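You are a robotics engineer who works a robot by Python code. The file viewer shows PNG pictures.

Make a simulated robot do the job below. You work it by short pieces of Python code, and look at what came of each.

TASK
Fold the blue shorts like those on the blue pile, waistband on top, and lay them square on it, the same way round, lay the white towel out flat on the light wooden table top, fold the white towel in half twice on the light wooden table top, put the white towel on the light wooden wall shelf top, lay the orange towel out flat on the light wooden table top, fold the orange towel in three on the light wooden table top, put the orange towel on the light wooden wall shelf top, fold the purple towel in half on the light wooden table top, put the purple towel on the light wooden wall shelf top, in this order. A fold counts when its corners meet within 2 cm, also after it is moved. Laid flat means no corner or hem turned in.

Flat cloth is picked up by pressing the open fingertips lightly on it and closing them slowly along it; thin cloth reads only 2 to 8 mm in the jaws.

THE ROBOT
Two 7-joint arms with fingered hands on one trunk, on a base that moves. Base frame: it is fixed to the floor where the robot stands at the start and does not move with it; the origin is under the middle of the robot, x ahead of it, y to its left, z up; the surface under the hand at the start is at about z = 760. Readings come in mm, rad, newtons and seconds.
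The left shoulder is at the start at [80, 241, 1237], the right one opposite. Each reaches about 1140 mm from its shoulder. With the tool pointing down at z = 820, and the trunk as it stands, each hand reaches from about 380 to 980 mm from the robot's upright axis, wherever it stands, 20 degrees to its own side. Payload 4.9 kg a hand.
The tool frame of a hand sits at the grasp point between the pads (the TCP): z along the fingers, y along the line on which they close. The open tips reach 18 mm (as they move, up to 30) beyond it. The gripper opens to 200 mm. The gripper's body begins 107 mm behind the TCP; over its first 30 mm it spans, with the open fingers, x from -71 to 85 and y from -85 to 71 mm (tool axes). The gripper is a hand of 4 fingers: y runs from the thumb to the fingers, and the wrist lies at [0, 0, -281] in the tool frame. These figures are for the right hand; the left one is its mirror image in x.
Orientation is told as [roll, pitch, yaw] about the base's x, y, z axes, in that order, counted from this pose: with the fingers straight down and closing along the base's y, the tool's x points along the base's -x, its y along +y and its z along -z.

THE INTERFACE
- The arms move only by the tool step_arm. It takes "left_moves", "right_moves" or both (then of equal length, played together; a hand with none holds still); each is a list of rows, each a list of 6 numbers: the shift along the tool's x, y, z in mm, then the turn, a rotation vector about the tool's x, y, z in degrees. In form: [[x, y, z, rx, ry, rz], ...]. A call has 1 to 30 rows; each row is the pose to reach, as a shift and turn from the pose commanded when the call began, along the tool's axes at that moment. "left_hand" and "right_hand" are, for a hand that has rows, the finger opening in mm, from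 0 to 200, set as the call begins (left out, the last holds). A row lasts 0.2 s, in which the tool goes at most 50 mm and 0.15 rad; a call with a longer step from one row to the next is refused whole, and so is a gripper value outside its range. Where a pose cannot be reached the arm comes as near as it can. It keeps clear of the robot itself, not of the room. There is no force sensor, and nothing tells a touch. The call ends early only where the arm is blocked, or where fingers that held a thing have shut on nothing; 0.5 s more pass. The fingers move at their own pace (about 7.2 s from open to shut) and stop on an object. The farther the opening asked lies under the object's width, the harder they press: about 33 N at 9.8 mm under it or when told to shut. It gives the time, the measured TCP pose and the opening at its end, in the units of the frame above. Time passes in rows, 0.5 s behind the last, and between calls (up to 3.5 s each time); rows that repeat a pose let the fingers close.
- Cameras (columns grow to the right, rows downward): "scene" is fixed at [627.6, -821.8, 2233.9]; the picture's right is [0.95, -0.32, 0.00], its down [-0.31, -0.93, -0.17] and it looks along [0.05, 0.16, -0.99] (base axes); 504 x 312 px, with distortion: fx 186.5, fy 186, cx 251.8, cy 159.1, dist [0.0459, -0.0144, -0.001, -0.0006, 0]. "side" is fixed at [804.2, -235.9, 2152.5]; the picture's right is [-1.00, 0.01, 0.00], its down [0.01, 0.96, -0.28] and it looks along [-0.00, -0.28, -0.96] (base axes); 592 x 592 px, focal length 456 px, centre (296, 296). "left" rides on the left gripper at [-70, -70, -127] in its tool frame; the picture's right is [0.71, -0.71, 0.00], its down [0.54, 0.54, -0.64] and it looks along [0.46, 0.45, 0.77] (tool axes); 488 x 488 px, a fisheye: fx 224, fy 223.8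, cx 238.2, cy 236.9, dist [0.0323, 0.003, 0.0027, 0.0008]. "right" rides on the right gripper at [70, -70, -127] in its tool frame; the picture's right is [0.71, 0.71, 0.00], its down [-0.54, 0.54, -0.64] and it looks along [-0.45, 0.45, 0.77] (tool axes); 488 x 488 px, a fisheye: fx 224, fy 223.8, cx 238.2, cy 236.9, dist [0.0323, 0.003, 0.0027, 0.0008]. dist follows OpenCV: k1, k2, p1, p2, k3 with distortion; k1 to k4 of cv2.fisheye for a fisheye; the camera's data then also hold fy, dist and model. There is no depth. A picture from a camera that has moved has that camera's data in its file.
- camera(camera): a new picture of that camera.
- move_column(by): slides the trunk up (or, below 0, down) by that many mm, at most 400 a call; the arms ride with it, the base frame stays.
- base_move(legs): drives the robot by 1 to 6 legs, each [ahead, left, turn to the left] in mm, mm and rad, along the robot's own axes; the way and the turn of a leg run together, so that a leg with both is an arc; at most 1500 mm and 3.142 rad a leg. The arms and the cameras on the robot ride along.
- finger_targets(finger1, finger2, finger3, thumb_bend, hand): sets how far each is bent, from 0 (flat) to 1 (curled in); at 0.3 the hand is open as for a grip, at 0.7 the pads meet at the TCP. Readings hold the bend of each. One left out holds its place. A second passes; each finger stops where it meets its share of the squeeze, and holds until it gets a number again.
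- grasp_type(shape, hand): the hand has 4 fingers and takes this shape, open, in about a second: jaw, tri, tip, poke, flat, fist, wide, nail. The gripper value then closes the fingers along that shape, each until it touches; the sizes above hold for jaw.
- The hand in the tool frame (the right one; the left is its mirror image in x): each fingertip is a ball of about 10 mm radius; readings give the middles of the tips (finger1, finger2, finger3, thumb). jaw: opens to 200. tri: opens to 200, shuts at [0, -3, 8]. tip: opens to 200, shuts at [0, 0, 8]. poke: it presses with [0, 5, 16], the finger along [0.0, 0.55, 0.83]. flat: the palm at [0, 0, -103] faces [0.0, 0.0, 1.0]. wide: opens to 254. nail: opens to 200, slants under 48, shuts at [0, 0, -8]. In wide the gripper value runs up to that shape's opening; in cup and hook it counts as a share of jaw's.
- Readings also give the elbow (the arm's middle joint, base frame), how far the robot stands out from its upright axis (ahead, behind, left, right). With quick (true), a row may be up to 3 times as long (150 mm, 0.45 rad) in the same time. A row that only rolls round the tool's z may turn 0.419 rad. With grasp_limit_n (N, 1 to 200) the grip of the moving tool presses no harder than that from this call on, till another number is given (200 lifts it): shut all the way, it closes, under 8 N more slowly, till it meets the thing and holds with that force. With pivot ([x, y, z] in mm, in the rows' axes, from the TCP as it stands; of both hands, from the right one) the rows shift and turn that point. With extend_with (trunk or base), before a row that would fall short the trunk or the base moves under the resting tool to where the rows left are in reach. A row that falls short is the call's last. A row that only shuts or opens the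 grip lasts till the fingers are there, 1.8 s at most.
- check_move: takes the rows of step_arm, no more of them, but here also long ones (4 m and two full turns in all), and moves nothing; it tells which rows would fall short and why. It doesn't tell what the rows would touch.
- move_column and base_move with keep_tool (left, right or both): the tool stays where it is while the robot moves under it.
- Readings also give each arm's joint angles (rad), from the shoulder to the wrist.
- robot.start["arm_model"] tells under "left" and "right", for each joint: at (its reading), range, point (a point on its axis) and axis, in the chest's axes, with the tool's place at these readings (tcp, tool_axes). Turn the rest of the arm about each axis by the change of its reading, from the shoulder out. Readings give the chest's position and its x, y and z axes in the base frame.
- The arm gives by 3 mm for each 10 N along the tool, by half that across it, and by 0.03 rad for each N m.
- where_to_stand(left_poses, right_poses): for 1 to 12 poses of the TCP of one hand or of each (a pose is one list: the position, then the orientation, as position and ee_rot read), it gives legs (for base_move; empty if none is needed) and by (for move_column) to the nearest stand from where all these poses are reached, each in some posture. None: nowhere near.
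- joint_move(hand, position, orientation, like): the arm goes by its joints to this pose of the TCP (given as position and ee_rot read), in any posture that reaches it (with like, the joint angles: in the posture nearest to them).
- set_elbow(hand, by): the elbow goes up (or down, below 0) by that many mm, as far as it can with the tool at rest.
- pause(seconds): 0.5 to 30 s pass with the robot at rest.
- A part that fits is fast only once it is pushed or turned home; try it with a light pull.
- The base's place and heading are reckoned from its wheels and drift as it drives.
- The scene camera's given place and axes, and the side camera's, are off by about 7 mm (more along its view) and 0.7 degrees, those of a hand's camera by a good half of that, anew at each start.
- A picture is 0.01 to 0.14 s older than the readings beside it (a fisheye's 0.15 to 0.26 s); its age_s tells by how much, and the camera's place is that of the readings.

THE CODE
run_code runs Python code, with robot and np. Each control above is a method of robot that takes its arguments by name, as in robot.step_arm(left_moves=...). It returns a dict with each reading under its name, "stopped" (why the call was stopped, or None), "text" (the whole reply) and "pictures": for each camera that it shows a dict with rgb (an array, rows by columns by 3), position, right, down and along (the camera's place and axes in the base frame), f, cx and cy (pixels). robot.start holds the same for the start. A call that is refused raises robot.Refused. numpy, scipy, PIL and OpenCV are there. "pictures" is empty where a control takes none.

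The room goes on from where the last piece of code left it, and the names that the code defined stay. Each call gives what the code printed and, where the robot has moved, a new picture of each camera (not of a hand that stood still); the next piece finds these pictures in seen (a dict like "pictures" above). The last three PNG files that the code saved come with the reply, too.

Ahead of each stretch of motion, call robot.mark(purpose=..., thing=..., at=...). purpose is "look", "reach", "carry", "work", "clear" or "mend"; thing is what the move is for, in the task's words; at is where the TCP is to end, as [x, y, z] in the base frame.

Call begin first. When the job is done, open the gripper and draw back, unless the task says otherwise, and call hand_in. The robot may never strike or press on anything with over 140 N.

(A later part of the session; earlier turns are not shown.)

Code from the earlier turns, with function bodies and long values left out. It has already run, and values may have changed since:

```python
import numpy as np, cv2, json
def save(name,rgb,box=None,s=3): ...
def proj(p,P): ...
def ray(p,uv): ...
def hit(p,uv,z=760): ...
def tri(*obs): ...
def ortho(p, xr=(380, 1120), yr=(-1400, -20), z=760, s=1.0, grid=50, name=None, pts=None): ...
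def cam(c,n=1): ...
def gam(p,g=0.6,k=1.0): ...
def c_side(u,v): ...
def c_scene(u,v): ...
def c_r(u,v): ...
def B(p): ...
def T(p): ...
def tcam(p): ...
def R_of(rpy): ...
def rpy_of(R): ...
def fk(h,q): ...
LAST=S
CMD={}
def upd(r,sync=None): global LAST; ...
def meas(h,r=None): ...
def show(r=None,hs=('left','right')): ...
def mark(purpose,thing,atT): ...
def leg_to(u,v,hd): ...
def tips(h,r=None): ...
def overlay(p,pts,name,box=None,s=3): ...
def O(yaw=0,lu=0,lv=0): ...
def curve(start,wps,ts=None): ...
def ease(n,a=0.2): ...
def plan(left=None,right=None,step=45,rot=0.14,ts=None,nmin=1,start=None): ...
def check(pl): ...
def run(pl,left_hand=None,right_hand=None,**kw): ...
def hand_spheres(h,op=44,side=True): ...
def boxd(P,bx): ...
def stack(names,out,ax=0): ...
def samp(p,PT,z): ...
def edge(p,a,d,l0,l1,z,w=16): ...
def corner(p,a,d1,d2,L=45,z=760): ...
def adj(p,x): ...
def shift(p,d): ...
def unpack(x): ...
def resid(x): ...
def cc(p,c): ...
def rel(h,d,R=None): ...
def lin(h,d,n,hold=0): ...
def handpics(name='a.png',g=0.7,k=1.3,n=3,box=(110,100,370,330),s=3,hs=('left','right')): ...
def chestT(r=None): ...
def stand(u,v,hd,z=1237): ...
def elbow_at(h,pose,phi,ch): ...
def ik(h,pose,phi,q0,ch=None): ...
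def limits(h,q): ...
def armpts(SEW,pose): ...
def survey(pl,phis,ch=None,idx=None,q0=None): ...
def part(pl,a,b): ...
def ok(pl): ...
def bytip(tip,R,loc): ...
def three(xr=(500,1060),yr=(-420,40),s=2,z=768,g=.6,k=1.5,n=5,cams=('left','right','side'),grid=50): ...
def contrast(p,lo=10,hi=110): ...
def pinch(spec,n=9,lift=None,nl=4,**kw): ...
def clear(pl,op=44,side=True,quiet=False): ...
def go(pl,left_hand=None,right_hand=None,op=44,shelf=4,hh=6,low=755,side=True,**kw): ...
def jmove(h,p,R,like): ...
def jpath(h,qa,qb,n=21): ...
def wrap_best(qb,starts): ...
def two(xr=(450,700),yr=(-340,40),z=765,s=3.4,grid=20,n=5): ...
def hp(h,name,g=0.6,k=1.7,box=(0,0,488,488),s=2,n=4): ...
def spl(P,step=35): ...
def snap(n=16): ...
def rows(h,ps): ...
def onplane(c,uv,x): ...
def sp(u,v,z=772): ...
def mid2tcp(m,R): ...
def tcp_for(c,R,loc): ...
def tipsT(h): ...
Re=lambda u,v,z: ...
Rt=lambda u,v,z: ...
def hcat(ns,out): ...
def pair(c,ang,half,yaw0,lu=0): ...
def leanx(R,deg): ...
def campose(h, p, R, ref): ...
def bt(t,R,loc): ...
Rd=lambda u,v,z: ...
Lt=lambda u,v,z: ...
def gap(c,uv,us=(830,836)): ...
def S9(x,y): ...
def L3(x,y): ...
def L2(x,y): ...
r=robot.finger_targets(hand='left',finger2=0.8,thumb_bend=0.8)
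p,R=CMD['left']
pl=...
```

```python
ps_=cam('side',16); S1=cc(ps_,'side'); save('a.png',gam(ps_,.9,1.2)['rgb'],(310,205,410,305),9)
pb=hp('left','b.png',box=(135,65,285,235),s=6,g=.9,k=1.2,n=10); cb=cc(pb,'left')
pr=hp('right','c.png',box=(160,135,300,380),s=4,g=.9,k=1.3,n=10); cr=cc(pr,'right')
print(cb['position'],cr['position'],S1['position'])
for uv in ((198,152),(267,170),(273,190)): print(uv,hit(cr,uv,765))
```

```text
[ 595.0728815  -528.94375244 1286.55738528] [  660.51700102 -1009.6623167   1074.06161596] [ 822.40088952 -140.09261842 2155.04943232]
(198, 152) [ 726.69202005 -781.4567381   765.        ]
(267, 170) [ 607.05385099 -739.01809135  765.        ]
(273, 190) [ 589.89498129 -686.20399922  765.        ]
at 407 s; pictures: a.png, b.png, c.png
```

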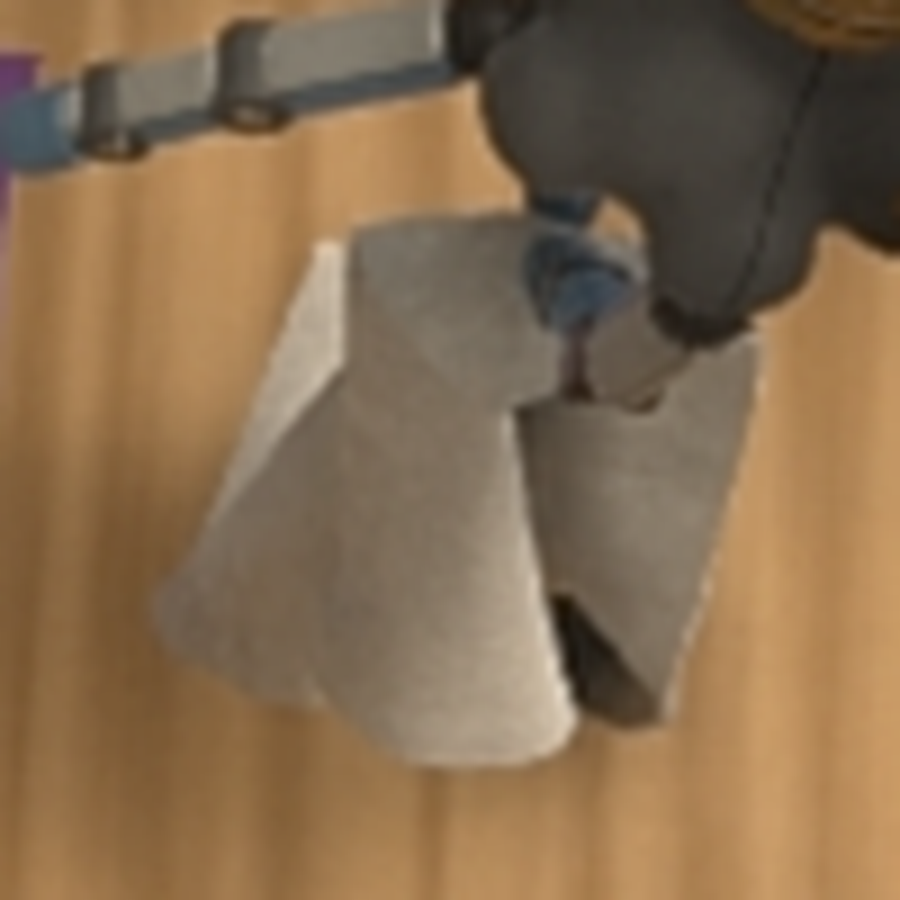

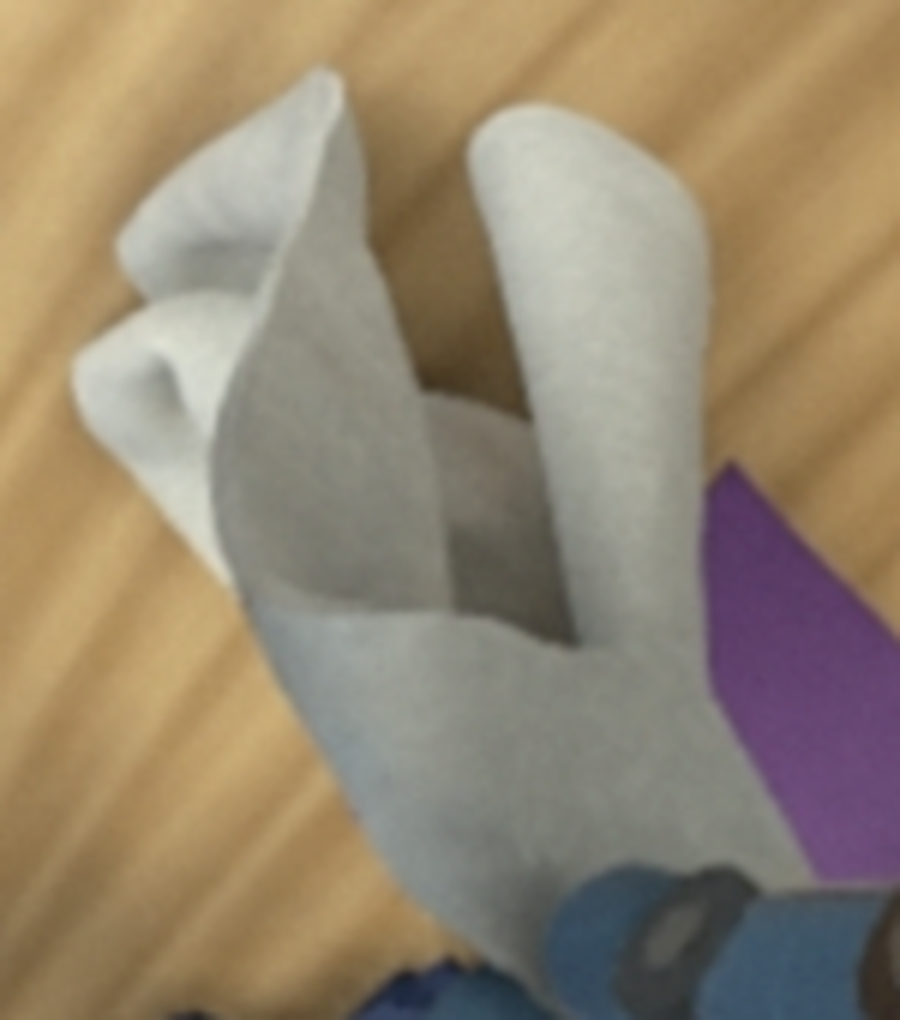

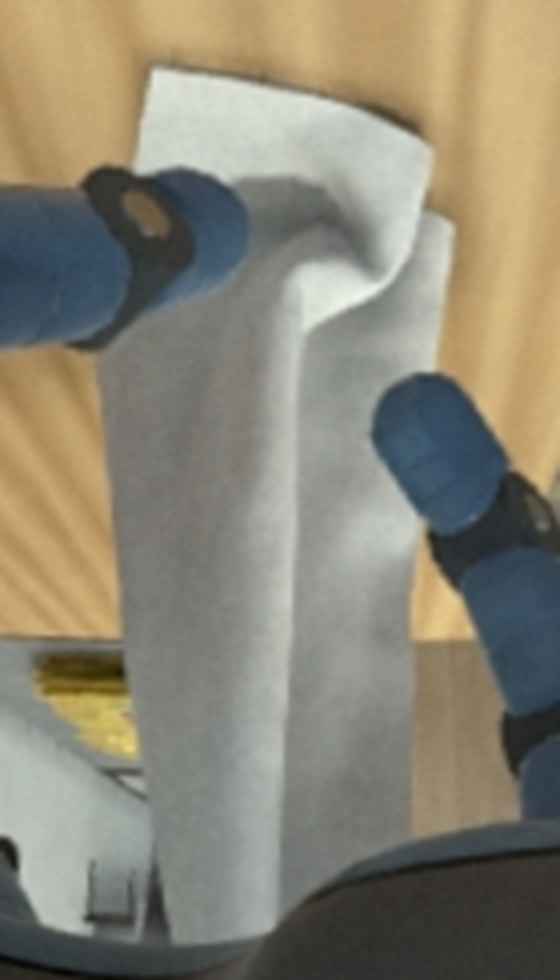

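```python
Sx=lambda x,y:(S1,(310+x/9,205+y/9)); Lx=lambda x,y:(cb,(135+x/6,65+y/6)); Rx=lambda x,y:(cr,(160+x/4,135+y/4))
print('D',tri(Sx(665,725),Lx(325,70)))
print('roll',tri(Sx(572,730),Lx(478,135)))
print('notch',tri(Sx(565,597),Lx(368,245)))
print('E',tri(Sx(325,243),Rx(153,68)))
print('r2',tri(Lx(120,245),Rx(455,225)),tri(Lx(75,370),Rx(433,152)))
def epi(c1,uv,c2,zs):
    return [(z,hit(c1,uv,z)[:2].round(),(proj(c2,hit(c1,uv,z))).round(1)) for z in zs]
for px in ((325,70),(300,200),(255,310),(215,450)):
    print(px)
    for z in (765,800,850,900,950,1000,1050,1100):
        X=hit(cb,Lx(*px)[1],z); print('  ',X.round(),((proj(S1,X)-[310,205])*9).round(),((proj(cr,X)-[160,135])*4).round())
```

```text
D (array([ 607.68897693, -581.2391628 ,  859.47193791]), [2.4018988638469483, 2.4018988638469647])
roll (array([ 646.44314869, -560.65548305,  910.9045156 ]), [4.093861893537118, 4.093861893537311])
notch (array([ 648.19423386, -606.03791048,  903.15220587]), [1.327778336018162, 1.3277783360182884])
E (array([ 724.88812688, -783.76102898,  768.33892071]), [0.6819809974910007, 0.6819809974908402])
r2 (array([ 592.50864099, -690.89748419,  773.14034832]), [2.6717761337260097, 2.6717761337260226]) (array([ 607.97284306, -740.92781823,  775.55441359]), [2.0085808830280545, 2.0085808830278458])
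(325, 70)
   [ 613. -595.  765.] [600. 763.] [394. 329.]
   [ 611. -590.  800.] [619. 746.] [399. 384.]
   [ 610. -584.  850.] [649. 720.] [406. 468.]
   [ 608. -578.  900.] [681. 691.] [414. 558.]
   [ 606. -571.  950.] [716. 660.] [421. 654.]
   [ 605. -565. 1000.] [754. 627.] [427. 754.]
   [ 603. -559. 1050.] [795. 591.] [434. 855.]
   [ 601. -553. 1100.] [839. 552.] [439. 956.]
(300, 200)
   [ 638. -638.  765.] [536. 642.] [354. 281.]
   [ 635. -631.  800.] [559. 630.] [361. 342.]
   [ 631. -620.  850.] [593. 612.] [371. 435.]
   [ 627. -610.  900.] [629. 592.] [382. 534.]
   [ 622. -599.  950.] [669. 571.] [393. 639.]
   [ 618. -589. 1000.] [711. 548.] [404. 746.]
   [ 614. -578. 1050.] [758. 523.] [415. 854.]
   [ 610. -568. 1100.] [809. 496.] [424. 959.]
(255, 310)
   [ 652. -682.  765.] [504. 522.] [328. 225.]
   [ 648. -672.  800.] [527. 516.] [337. 292.]
   [ 643. -657.  850.] [563. 505.] [350. 395.]
   [ 637. -643.  900.] [602. 495.] [364. 506.]
   [ 632. -628.  950.] [644. 483.] [378. 621.]
   [ 626. -613. 1000.] [689. 470.] [392. 737.]
   [ 621. -599. 1050.] [738. 456.] [405. 852.]
   [ 615. -584. 1100.] [792. 441.] [417. 961.]
(215, 450)
   [ 675. -739.  765.] [449. 371.] [277. 140.]
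   [ 670. -725.  800.] [474. 371.] [289. 216.]
   [ 662. -705.  850.] [513. 371.] [307. 335.]
   [ 655. -685.  900.] [556. 371.] [326. 462.]
   [ 647. -665.  950.] [601. 370.] [346. 593.]
   [ 639. -644. 1000.] [651. 370.] [366. 724.]
   [ 632. -624. 1050.] [705. 370.] [385. 849.]
   [ 624. -604. 1100.] [765. 370.] [402. 965.]
at 407 s; pictures: none, as the robot has not moved
```

```python
mark('carry','white towel',(690,-180,1170))
lg=leg_to(159,-577,0); print(lg)
upd(robot.base_move(legs=[lg]),['left','right'])
show(hs=('left','right'))
o=three(xr=(480,900),yr=(-640,-100),s=1.8,z=765,g=.9,k=1.2,cams=('left','right','side'))
```

```text
[-0.4394049504309834, 419.62485226340425, 0.0]
t 410.2 base T [ 157. -587.] 0.4 chest z 1244.7
left: T [ 686.5 -187.  1168.9] rpy [   0.1   10.1 -179.4] open 131.8 elbow [ 329.   77. 1355.] q [ 1.44  1.78 -1.18  2.18  1.85 -1.64 -0.76] err [0. 0. 0.]
   tips [[-145.5, 0.6, -13.6], [0.4, 18.0, 5.6], [145.6, 0.6, -12.7], [0.0, -3.1, 2.6]] [0.0, 0.68, 0.0, 0.68]
right: T [ 659.5 -467.8  984.4] rpy [ 12.9 -12.5  44.1] open 40.0 elbow [ 668. -972. 1254.] q [ 0.42  1.59 -1.56  2.11 -1.59  1.25  2.48] err [0. 0. 0.]
   tips [[145.9, -0.2, -13.1], [0.0, 28.7, 7.6], [-146.4, 0.0, -13.3], [-0.6, -30.2, 8.6]] [0.0, 0.62, 0.0, 0.62]
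at 413 s; pictures: scene, right, left, side, a.png, b.png, c.png
```

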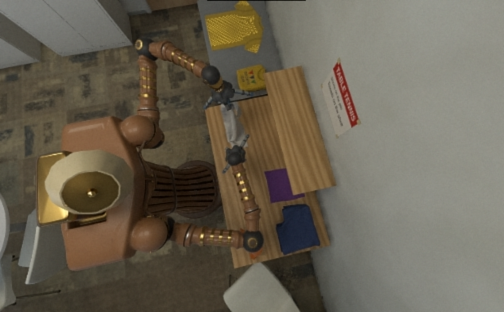

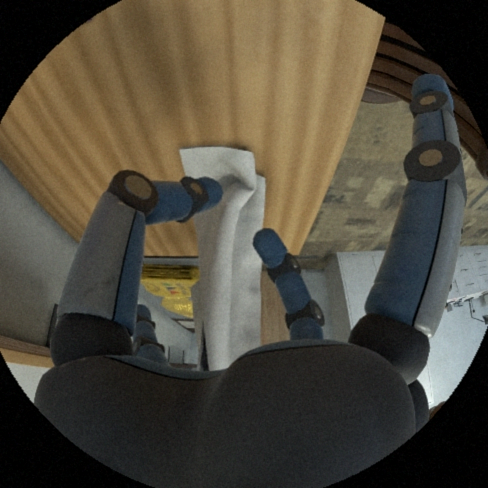

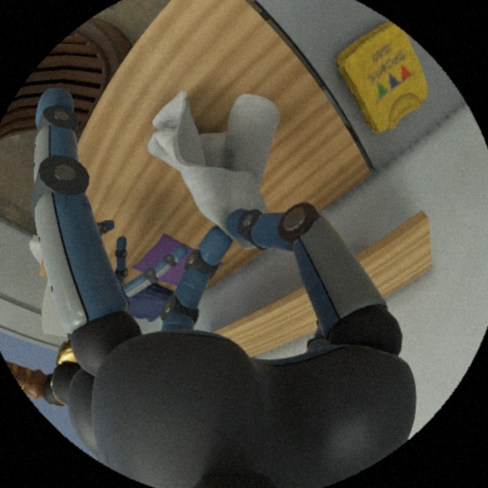

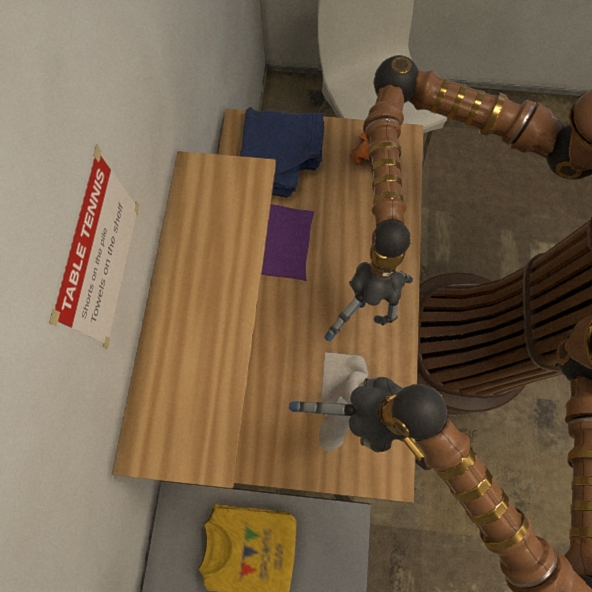

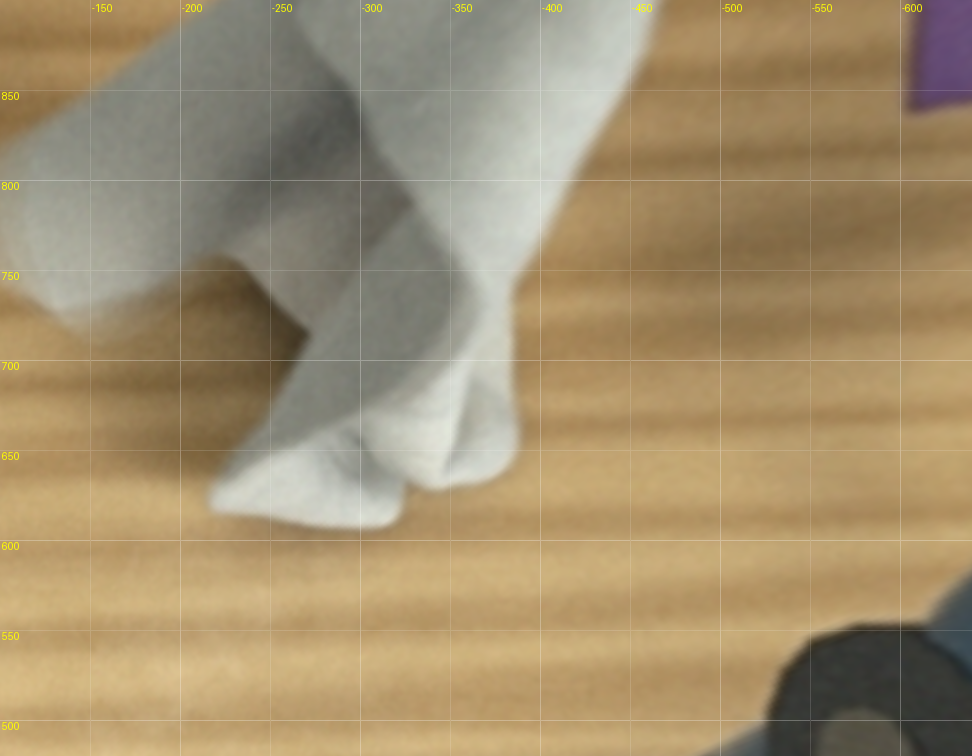

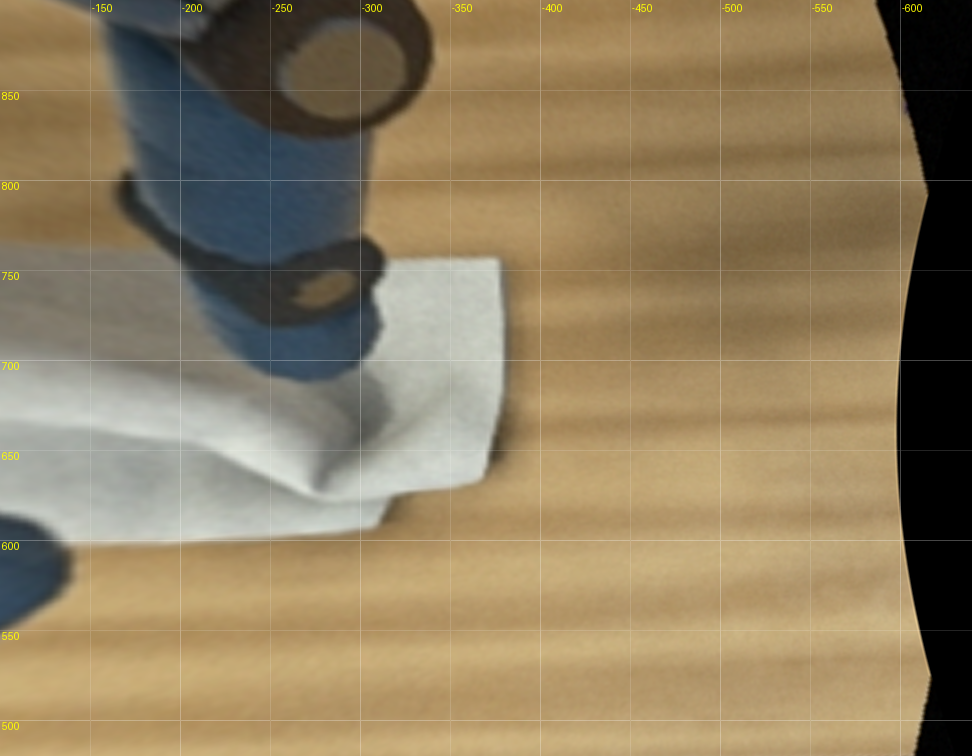

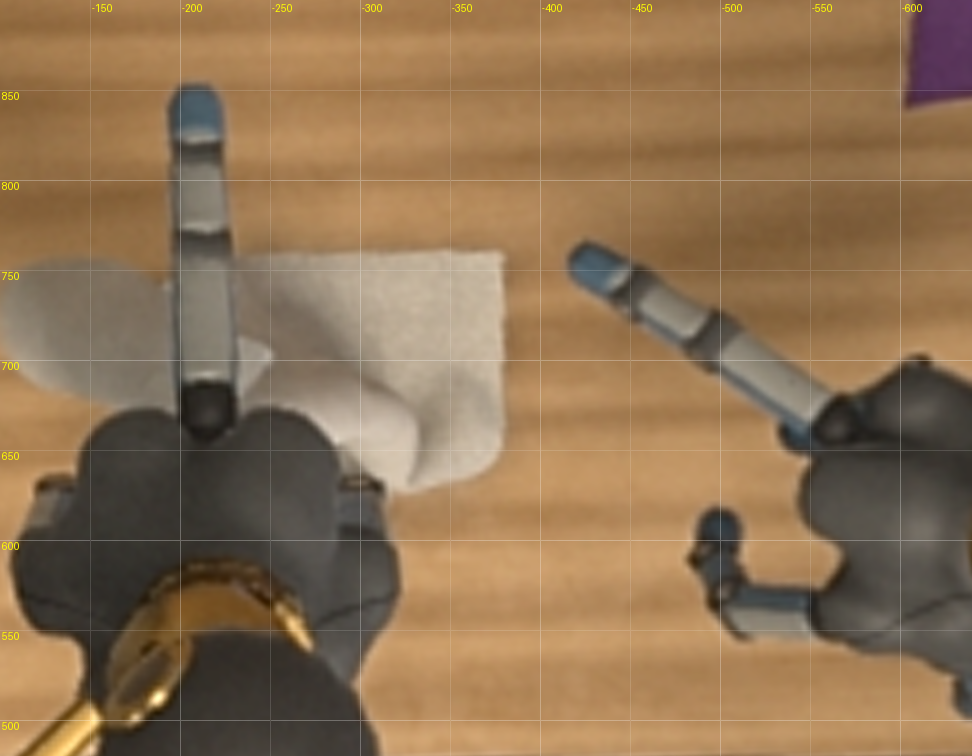

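```python
DRIFT=np.array([-6,9,0.])
RE=O(33); yE=RE[:,1]; cE=np.array([757.5,-378,0.]); pE=cE+yE*50+[0,0,777.0]
print(pE)
mark('reach','white towel',pE)
pl=plan(right=[((715,-420,890),O(38,0,8)),(pE+[6,-22,45],RE),(pE+[0,-2,12],RE)],left=[((688,-170,1160),O(180,10)),((690,-140,1135),O(180,10)),((690,-125,1120),O(180,10))],step=30)
pl['right']+=[(pE+[0,0,4],RE),(pE,RE)]; pl['left']+=[pl['left'][-1]]*2
go(pl,right_hand=60,op=60,hh=8)
show(hs=('right',))
pr=hp('right','a.png',box=(110,110,350,330),s=4,g=.8,k=1.2,n=2)
def close_on(spec,n=13,dz=-2.0,lift=(0,0,40),nl=4,**kw):
    "close slowly while keeping the tips pressed, then lift"
    pl={}
    for h,d in spec.items():
        p,R=CMD[h]; d=np.array(d,float); ps=[]
        for i in range(n):
            s=min((i+1)/(n-2),1); ps.append((p+d*s+[0,0,dz*s**2-0.02*i],R))
        l=np.array(lift[h] if isinstance(lift,dict) else lift,float)
        ps+=[(ps[-1][0]+l*((i+1)/nl)**1.4,R) for i in range(nl)]
        pl[h]=ps
    return run(pl,**{h+'_hand':0 for h in spec},**kw)
close_on({'right':(0.5,0,0)})
show(hs=('right',))
pr=hp('right','b.png',box=(150,130,330,300),s=5,g=.8,k=1.2,n=3)
```

```text
[ 730.26804825 -336.0664716   777.        ]
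rows 13 lshelf=111@10 lwall=358@7 llow=1102@10 rshelf=166@8 rwall=332@8 rlow=759@12 hh=125@10
t 416.1 base T [ 157. -587.] 0.4 chest z 1244.9
right: T [ 730.5 -336.3  780.8] rpy [-0.1  0.  33.2] open 61.1 elbow [ 675. -736. 1174.] q [-0.12  1.44 -1.81  1.39 -1.67  1.31  2.54] err [ 0.2 -0.2  3.8]
   tips [[145.9, -0.2, -13.1], [-0.6, 39.2, 8.2], [-146.4, 0.0, -13.3], [0.2, -39.8, 8.0]] [0.0, 0.58, 0.0, 0.58]
t 423.2 base T [ 157. -587.] 0.4 chest z 1244.7
right: T [ 730.8 -336.9  815.1] rpy [ 0.   0.1 33.2] open 3.2 elbow [ 678. -740. 1194.] q [-0.1   1.48 -1.78  1.42 -1.64  1.34  2.55] err [ 0.1 -0.8  0.3]
   tips [[115.9, -0.3, 7.1], [0.4, 15.0, 6.7], [-115.3, 0.0, 5.9], [0.2, -5.9, 6.9]] [0.26, 0.68, 0.26, 0.7]
at 424 s; pictures: scene, right, left, side, a.png, b.png
```

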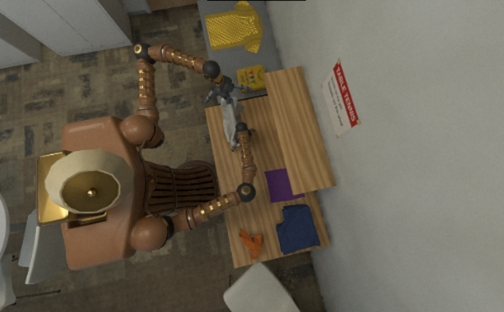

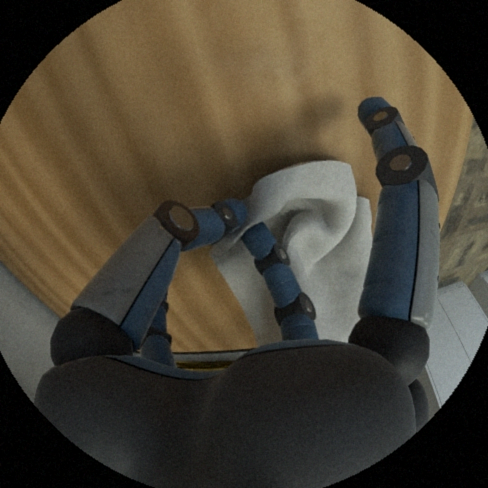

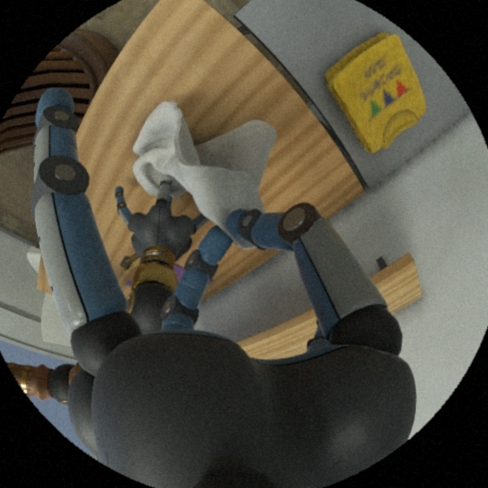

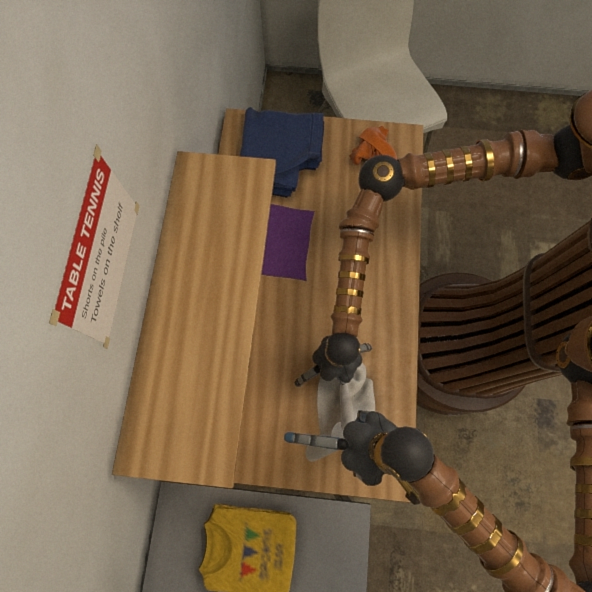

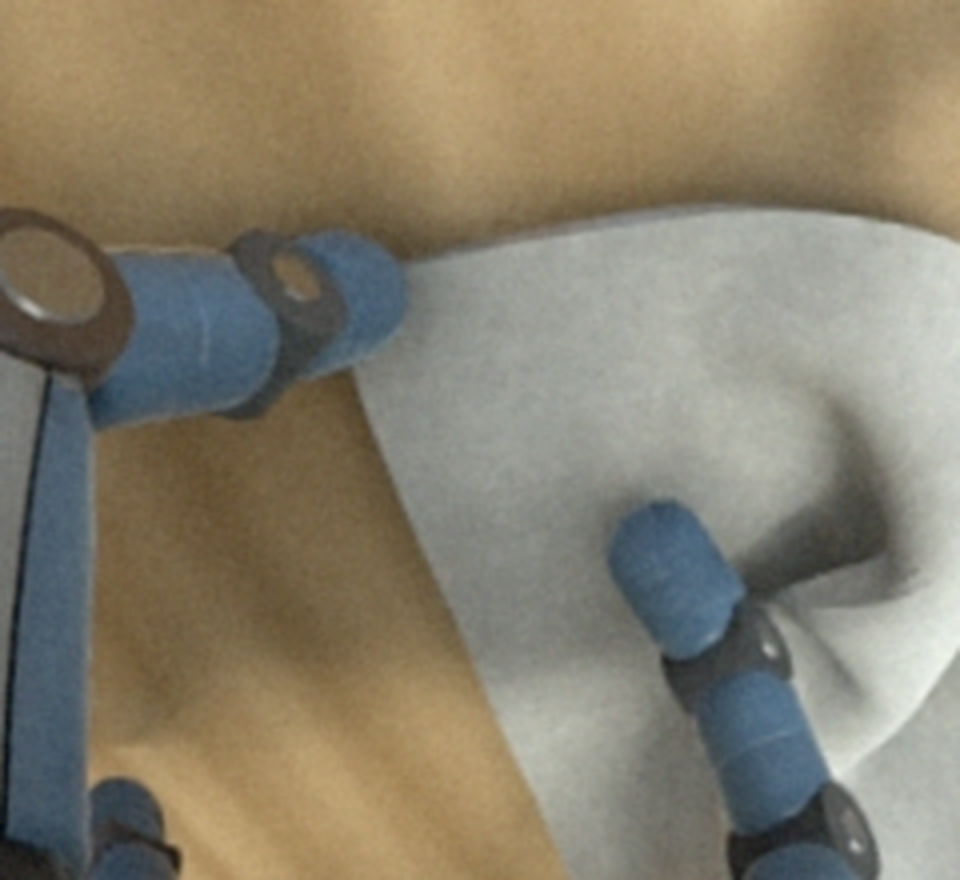

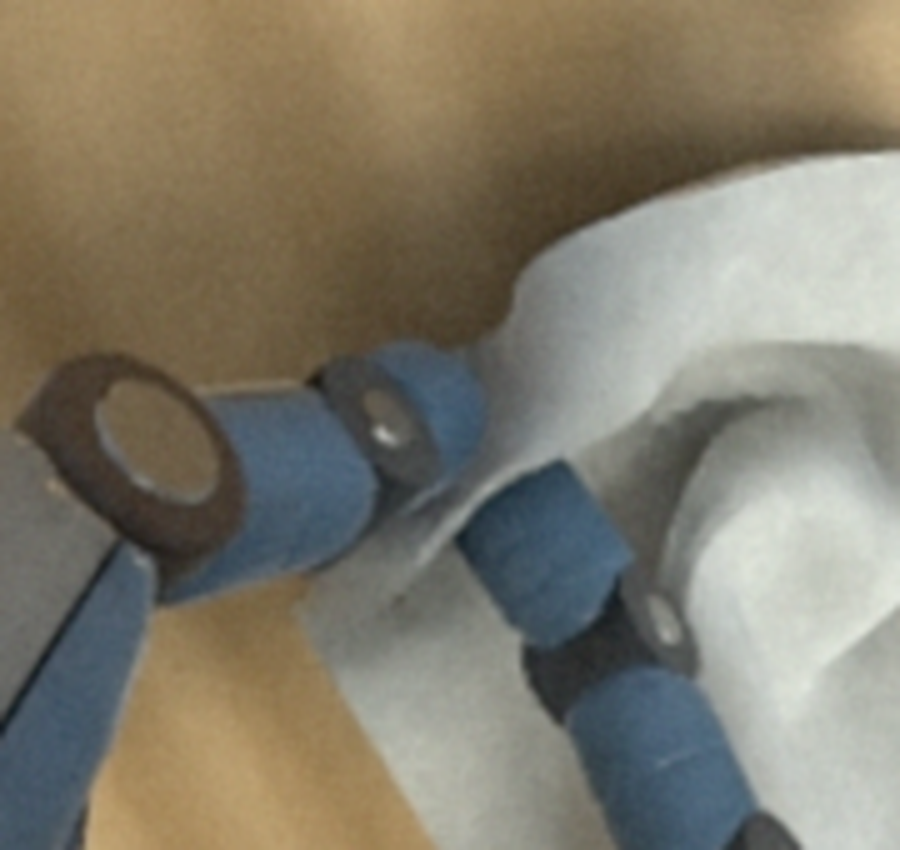

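```python
mark('work','white towel',(700,-590,1105))
pl=plan(right=[((722,-420,930),O(30)),((708,-540,1050),O(27)),((700,-590,1105),O(25))],left=[((692,-140,1118),O(180,7)),((697,-170,1112),O(180,3)),((700,-190,1108),O(180))],step=36)
go(pl,op=14,hh=8)
show(hs=('left','right'))
pb=hp('left','a.png',box=(20,20,420,420),s=2,g=.8,k=1.2,n=1)
pr=hp('right','b.png',box=(68,20,468,420),s=2,g=.8,k=1.2,n=1)
ps_=cam('side',4); save('c.png',gam(ps_,.9,1.2)['rgb'],(280,220,450,450),4)
```

```text
rows 13 lshelf=89@12 lwall=344@11 llow=1090@11 rshelf=100@10 rwall=337@0 rlow=807@0 hh=130@0
t 426.8 base T [ 157. -587.] 0.4 chest z 1243.9
left: T [ 700.2 -190.7 1108.4] rpy [ -0.2   0.1 180. ] open 131.8 elbow [ 378.   69. 1331.] q [ 1.33  1.74 -1.33  2.09  1.84 -1.69 -0.78] err [ 0.2 -0.7  0.4]
   tips [[-145.5, 0.6, -13.6], [0.4, 18.0, 5.6], [145.6, 0.6, -12.7], [0.0, -3.1, 2.6]] [0.0, 0.68, 0.0, 0.68]
right: T [ 700.2 -590.8 1105.1] rpy [ 0.1 -0.3 25.1] open 3.2 elbow [  639. -1004.  1362.] q [ 0.51  1.82 -1.41  2.01 -1.28  1.6   2.66] err [ 0.2 -0.8  0.1]
   tips [[115.9, -0.3, 7.1], [0.4, 15.0, 6.7], [-115.3, 0.0, 5.9], [0.2, -5.9, 6.9]] [0.26, 0.68, 0.26, 0.7]
at 428 s; pictures: scene, right, left, side, a.png, b.png, c.png
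```

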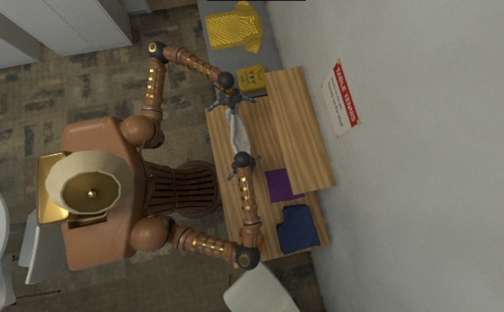

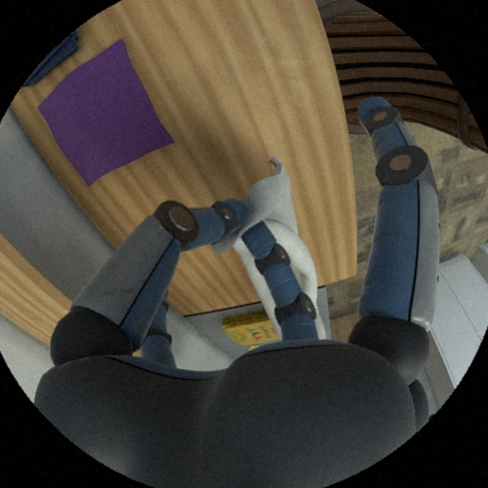

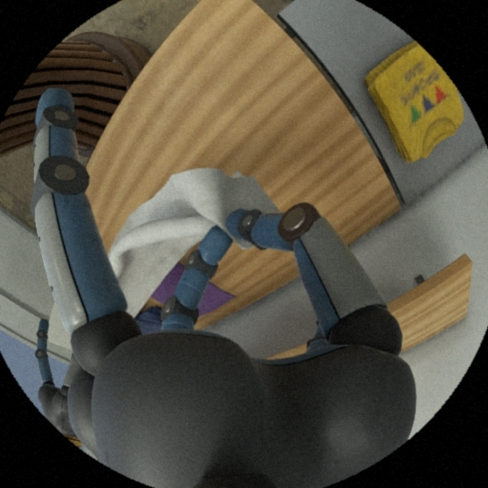

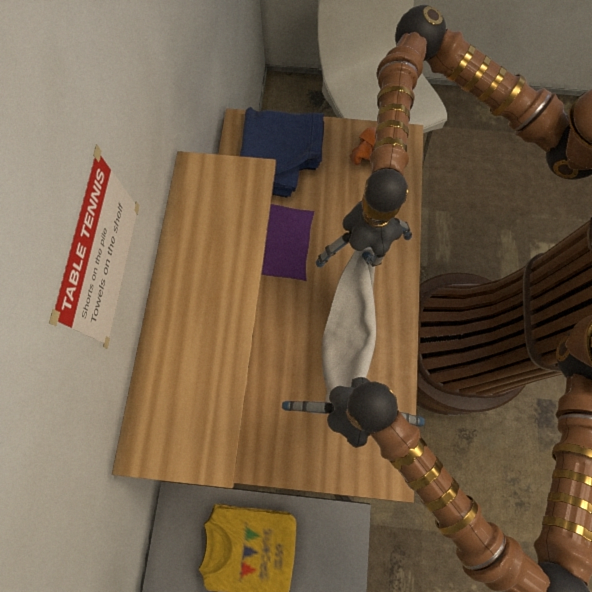

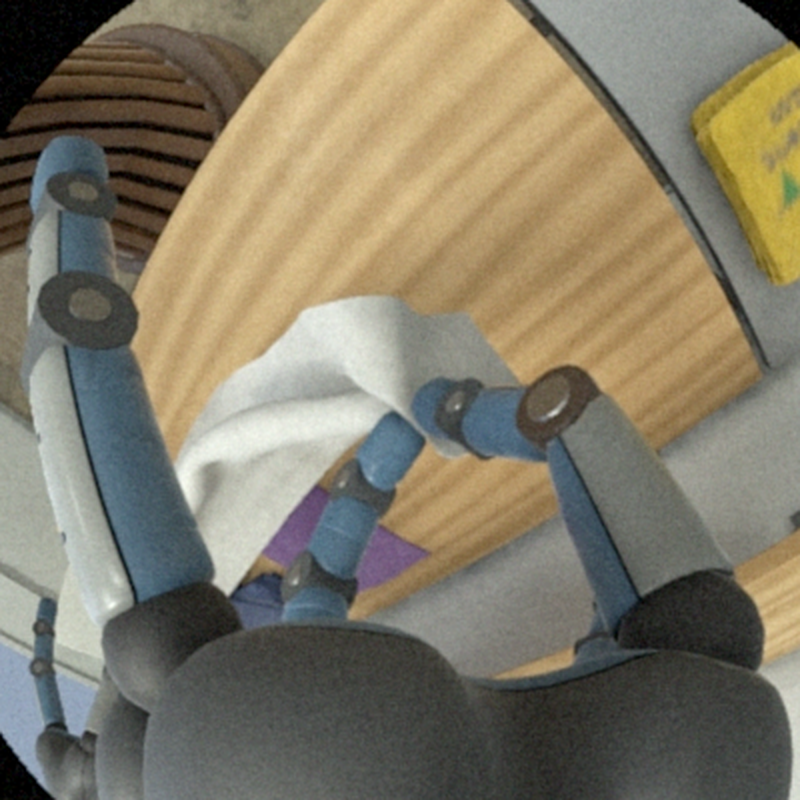

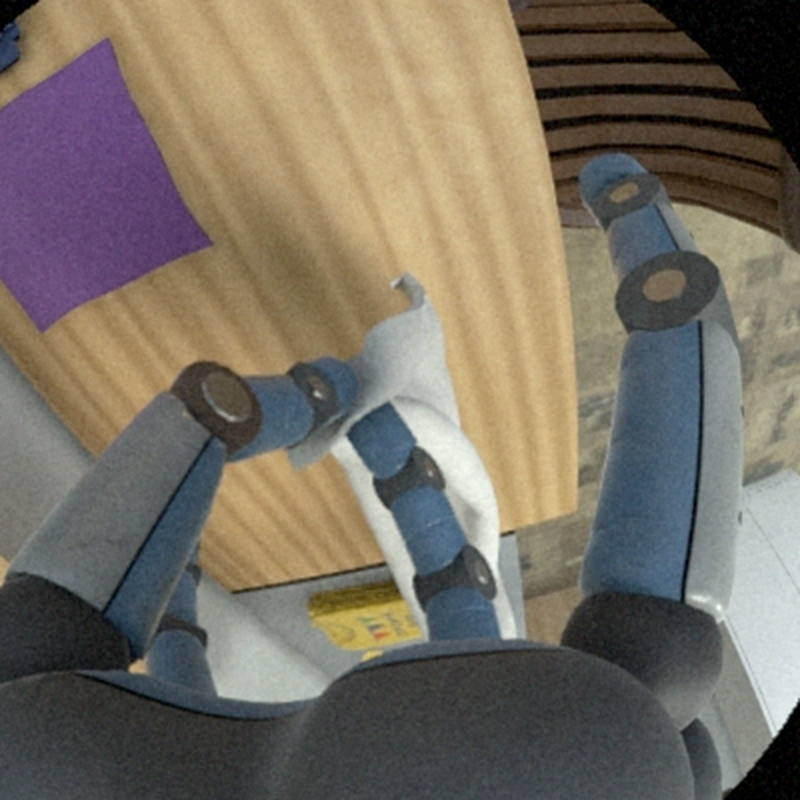

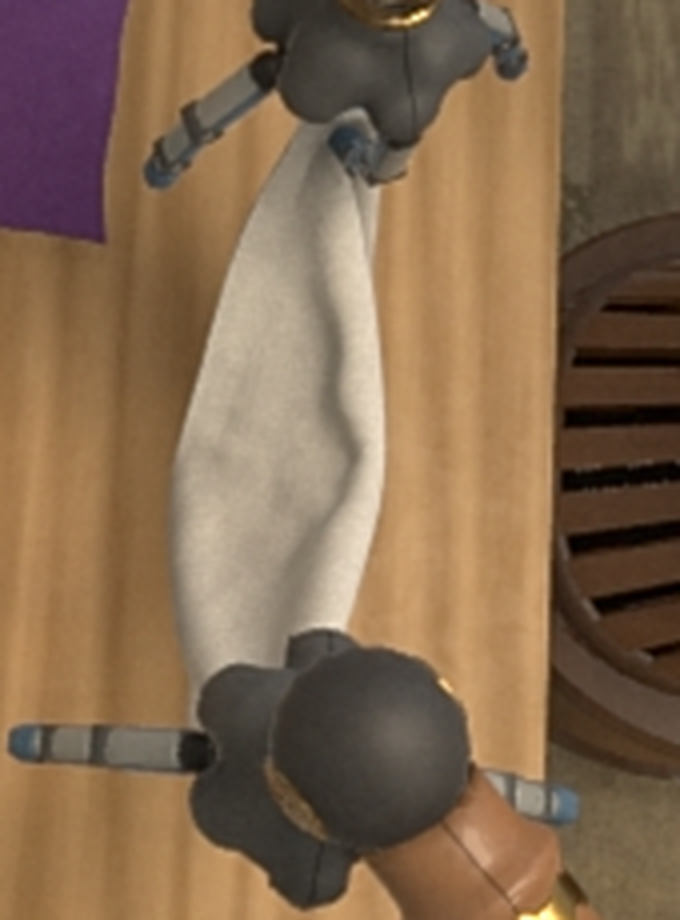

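```python
cb=cc(pb,'left'); cr=cc(pr,'right'); S1=cc(ps_,'side')
def atu(c,uv,u):
    d=ray(c,uv); P=c['position']; return (P+d*(u-P[0])/d[0]).round()
for px in ((380,402),(330,403),(270,415),(220,440),(183,475)):
    print(px,[atu(cb,(20+px[0]/2,20+px[1]/2),u) for u in (660,680,700)])
print('corner',[hit(cr,(68+398/2,20+283/2),z).round() for z in (780,820,860,900)])
for z in (950,1000,1050): print(z,hit(S1,(280+378/4,220+450/4),z).round(),hit(S1,(280+172/4,220+470/4),z).round())
```

```text
(380, 402) [array([ 660., -168., 1160.]), array([ 680., -198., 1112.]), array([ 700., -228., 1063.])]
(330, 403) [array([ 660., -195., 1135.]), array([ 680., -241., 1071.]), array([ 700., -287., 1007.])]
(270, 415) [array([ 660., -259., 1081.]), array([ 680., -344.,  985.]), array([ 700., -430.,  888.])]
(220, 440) [array([ 660., -384.,  997.]), array([ 680., -544.,  850.]), array([ 700., -705.,  702.])]
(183, 475) [array([ 660., -548.,  923.]), array([ 680., -808.,  730.]), array([  700., -1069.,   537.])]
corner [array([ 669., -495.,  780.]), array([ 669., -512.,  820.]), array([ 669., -528.,  860.]), array([ 669., -545.,  900.])]
950 [ 637. -412.  950.] [ 773. -385.  950.]
1000 [ 644. -401. 1000.] [ 775. -374. 1000.]
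1050 [ 652. -390. 1050.] [ 777. -364. 1050.]
at 428 s; pictures: none, as the robot has not moved
```

```python
mark('work','white towel',(560,-625,800))
P=[(745,1105),(785,1075),(770,1020),(705,945),(625,860),(560,803)]
sp=[(-182,-605),(-175,-622),(-175,-626),(-175,-626),(-175,-626),(-175,-626)]
pl=plan(left=[((u,s[0],z+2),O(180)) for (u,z),s in zip(P,sp)],right=[((u,s[1],z),O(25)) for (u,z),s in zip(P,sp)],step=30)
go(pl,op=14,hh=8)
show(hs=('left','right'))
o=three(xr=(460,920),yr=(-720,-80),s=1.6,z=765,g=.9,k=1.2,cams=('left','right','side'),n=3)
```

```text
rows 20 lshelf=4@4 lwall=259@4 llow=787@19 rshelf=19@4 rwall=274@4 rlow=785@19 hh=263@0
t 432.9 base T [ 157. -587.] 0.4 chest z 1245.1
left: T [ 560.  -175.2  805.7] rpy [ -0.1  -0.1 180. ] open 131.8 elbow [ 253.   93. 1170.] q [ 1.61  1.44 -1.96  2.39  1.19 -1.41 -0.75] err [-0.  -0.2  0.7]
   tips [[-145.5, 0.6, -13.6], [0.4, 18.0, 5.6], [145.6, 0.6, -12.7], [0.0, -3.1, 2.6]] [0.0, 0.68, 0.0, 0.68]
right: T [ 560.  -627.   802.9] rpy [ 0.1 -0.3 25.1] open 3.2 elbow [  640. -1025.  1176.] q [ 0.55  1.45 -1.96  2.36 -1.95  1.38  3.01] err [-0.  -1.  -0.1]
   tips [[115.9, -0.3, 7.1], [0.4, 15.0, 6.7], [-115.3, 0.0, 5.9], [0.2, -5.9, 6.9]] [0.26, 0.68, 0.26, 0.7]
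at 433 s; pictures: scene, right, left, side, a.png, b.png, c.png
```

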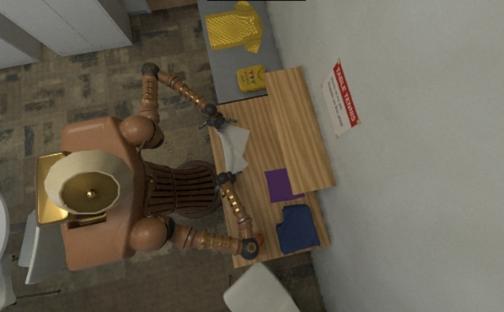

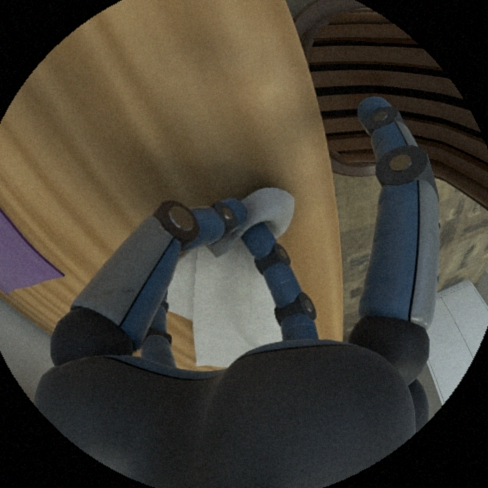

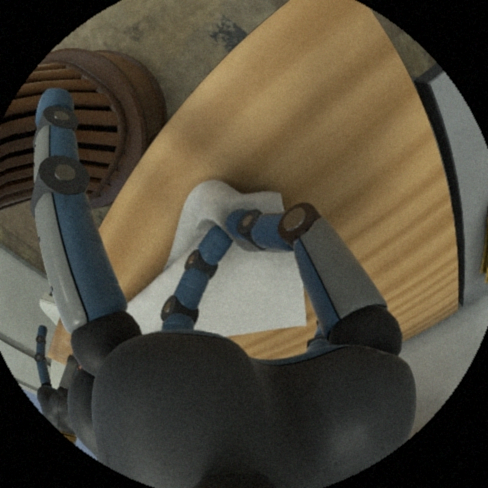

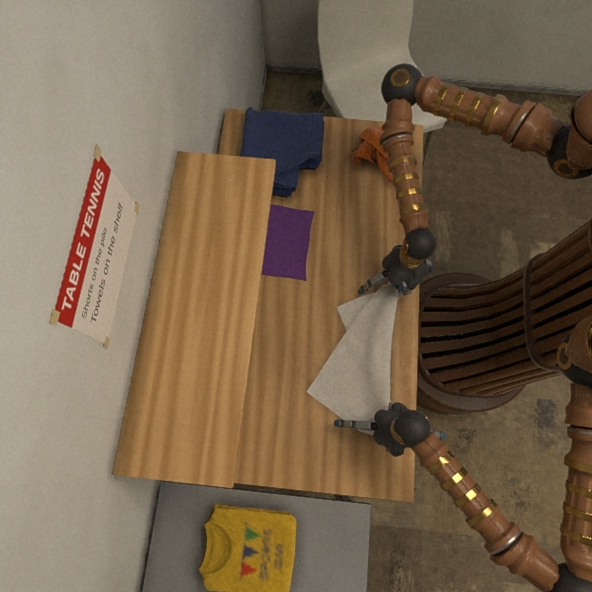

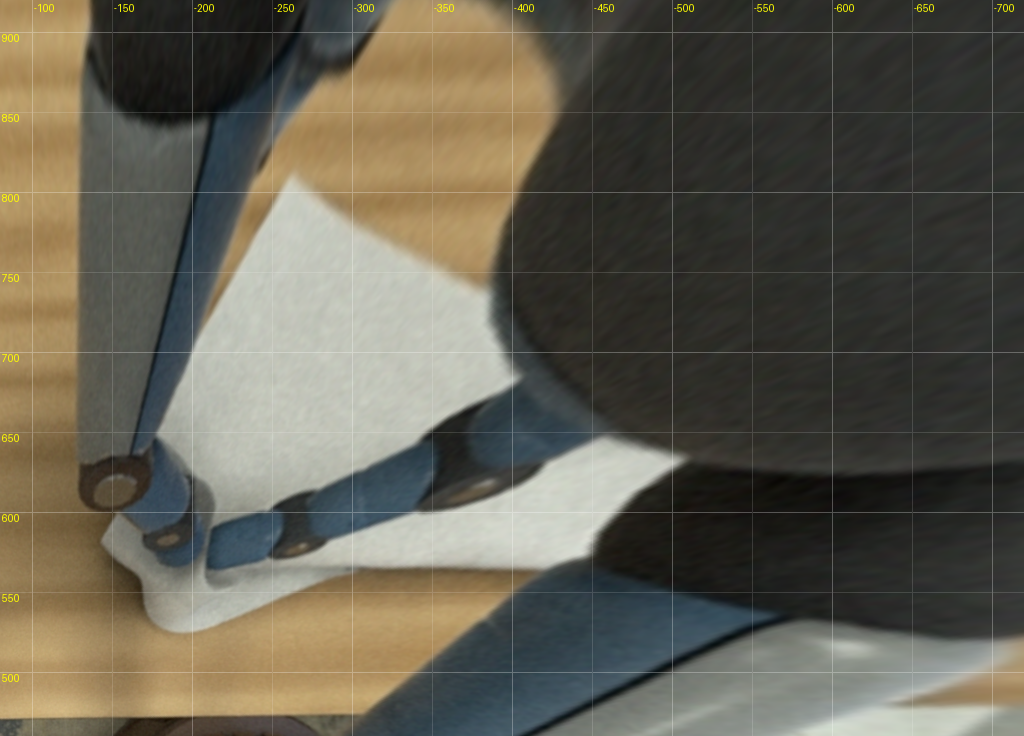

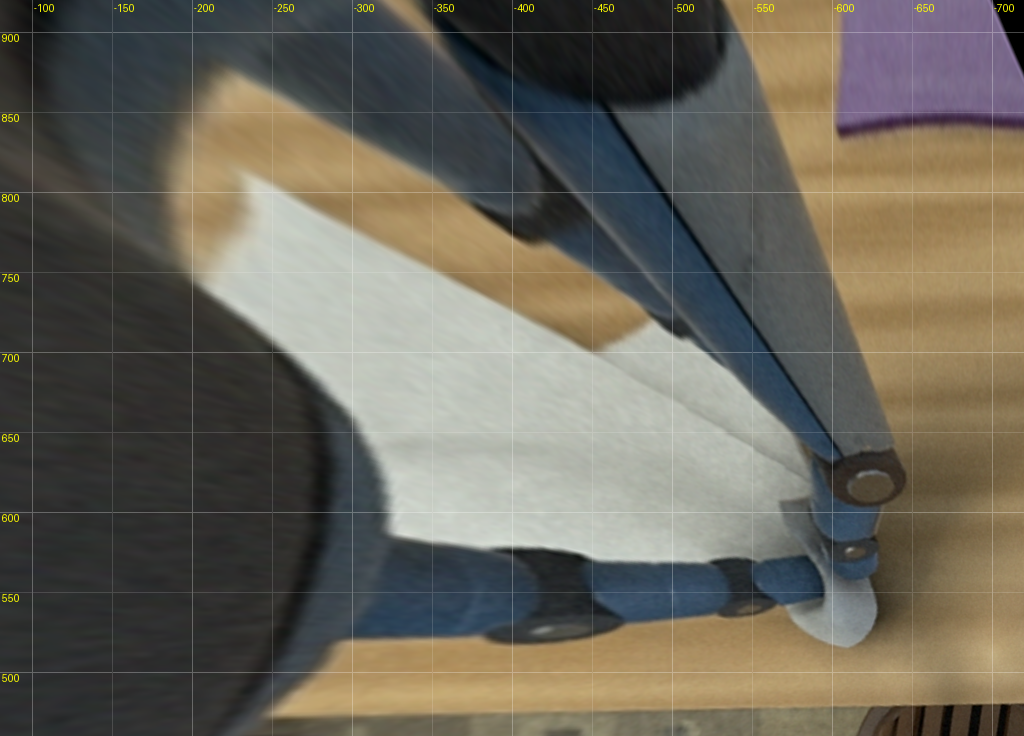

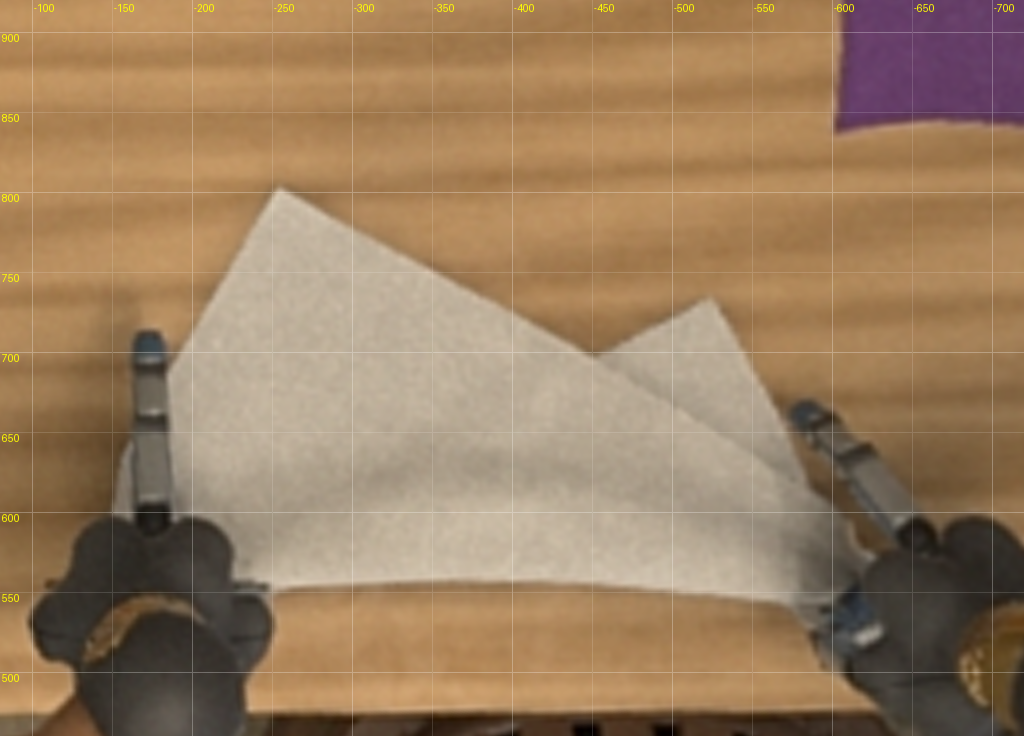

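```python
RA=O(105.7); yA=RA[:,1]; cA=np.array([803.5,-255,0.]); pA=cA+yA*50+[0,0,777.0]
p0,R0l=CMD['left']
mark('reach','white towel',pA)
pl={'left':[(p0+[0,0,dz],R0l) for dz in (-1,-2,-1,4)]}
pl2=plan(left=[((575,-180,850),O(174)),((670,-230,862),O(135)),(pA+[-12,4,48],O(109)),(pA+[0,0,26],RA)],step=34,start={'left':pl['left'][-1],'right':CMD['right']})
pl['left']+=pl2['left']
go(pl,left_hand=60,op=60,hh=8)
show(hs=('left',)); print(LAST['left_shape'])
o=three(xr=(460,920),yr=(-720,-80),s=1.6,z=765,g=.9,k=1.2,cams=('left','right','side'),n=3)
```

```text
rows 17 lshelf=147@16 lwall=374@16 llow=785@1 hh=166@16
t 437.7 base T [ 157. -587.] 0.4 chest z 1244.2
left: T [ 755.5 -268.7  802.7] rpy [  0.    0.1 105.9] open 59.2 elbow [ 479.   27. 1190.] q [ 1.08  1.48 -1.87  1.98  1.36 -1.34 -1.93] err [ 0.1 -0.1 -0.3]
   tips [[-145.5, 0.6, -13.6], [-0.1, 39.0, 8.0], [145.6, 0.6, -12.7], [-0.1, -39.4, 7.5]] [0.0, 0.58, 0.0, 0.58]
tip
at 438 s; pictures: scene, left, side, a.png, b.png, c.png
```

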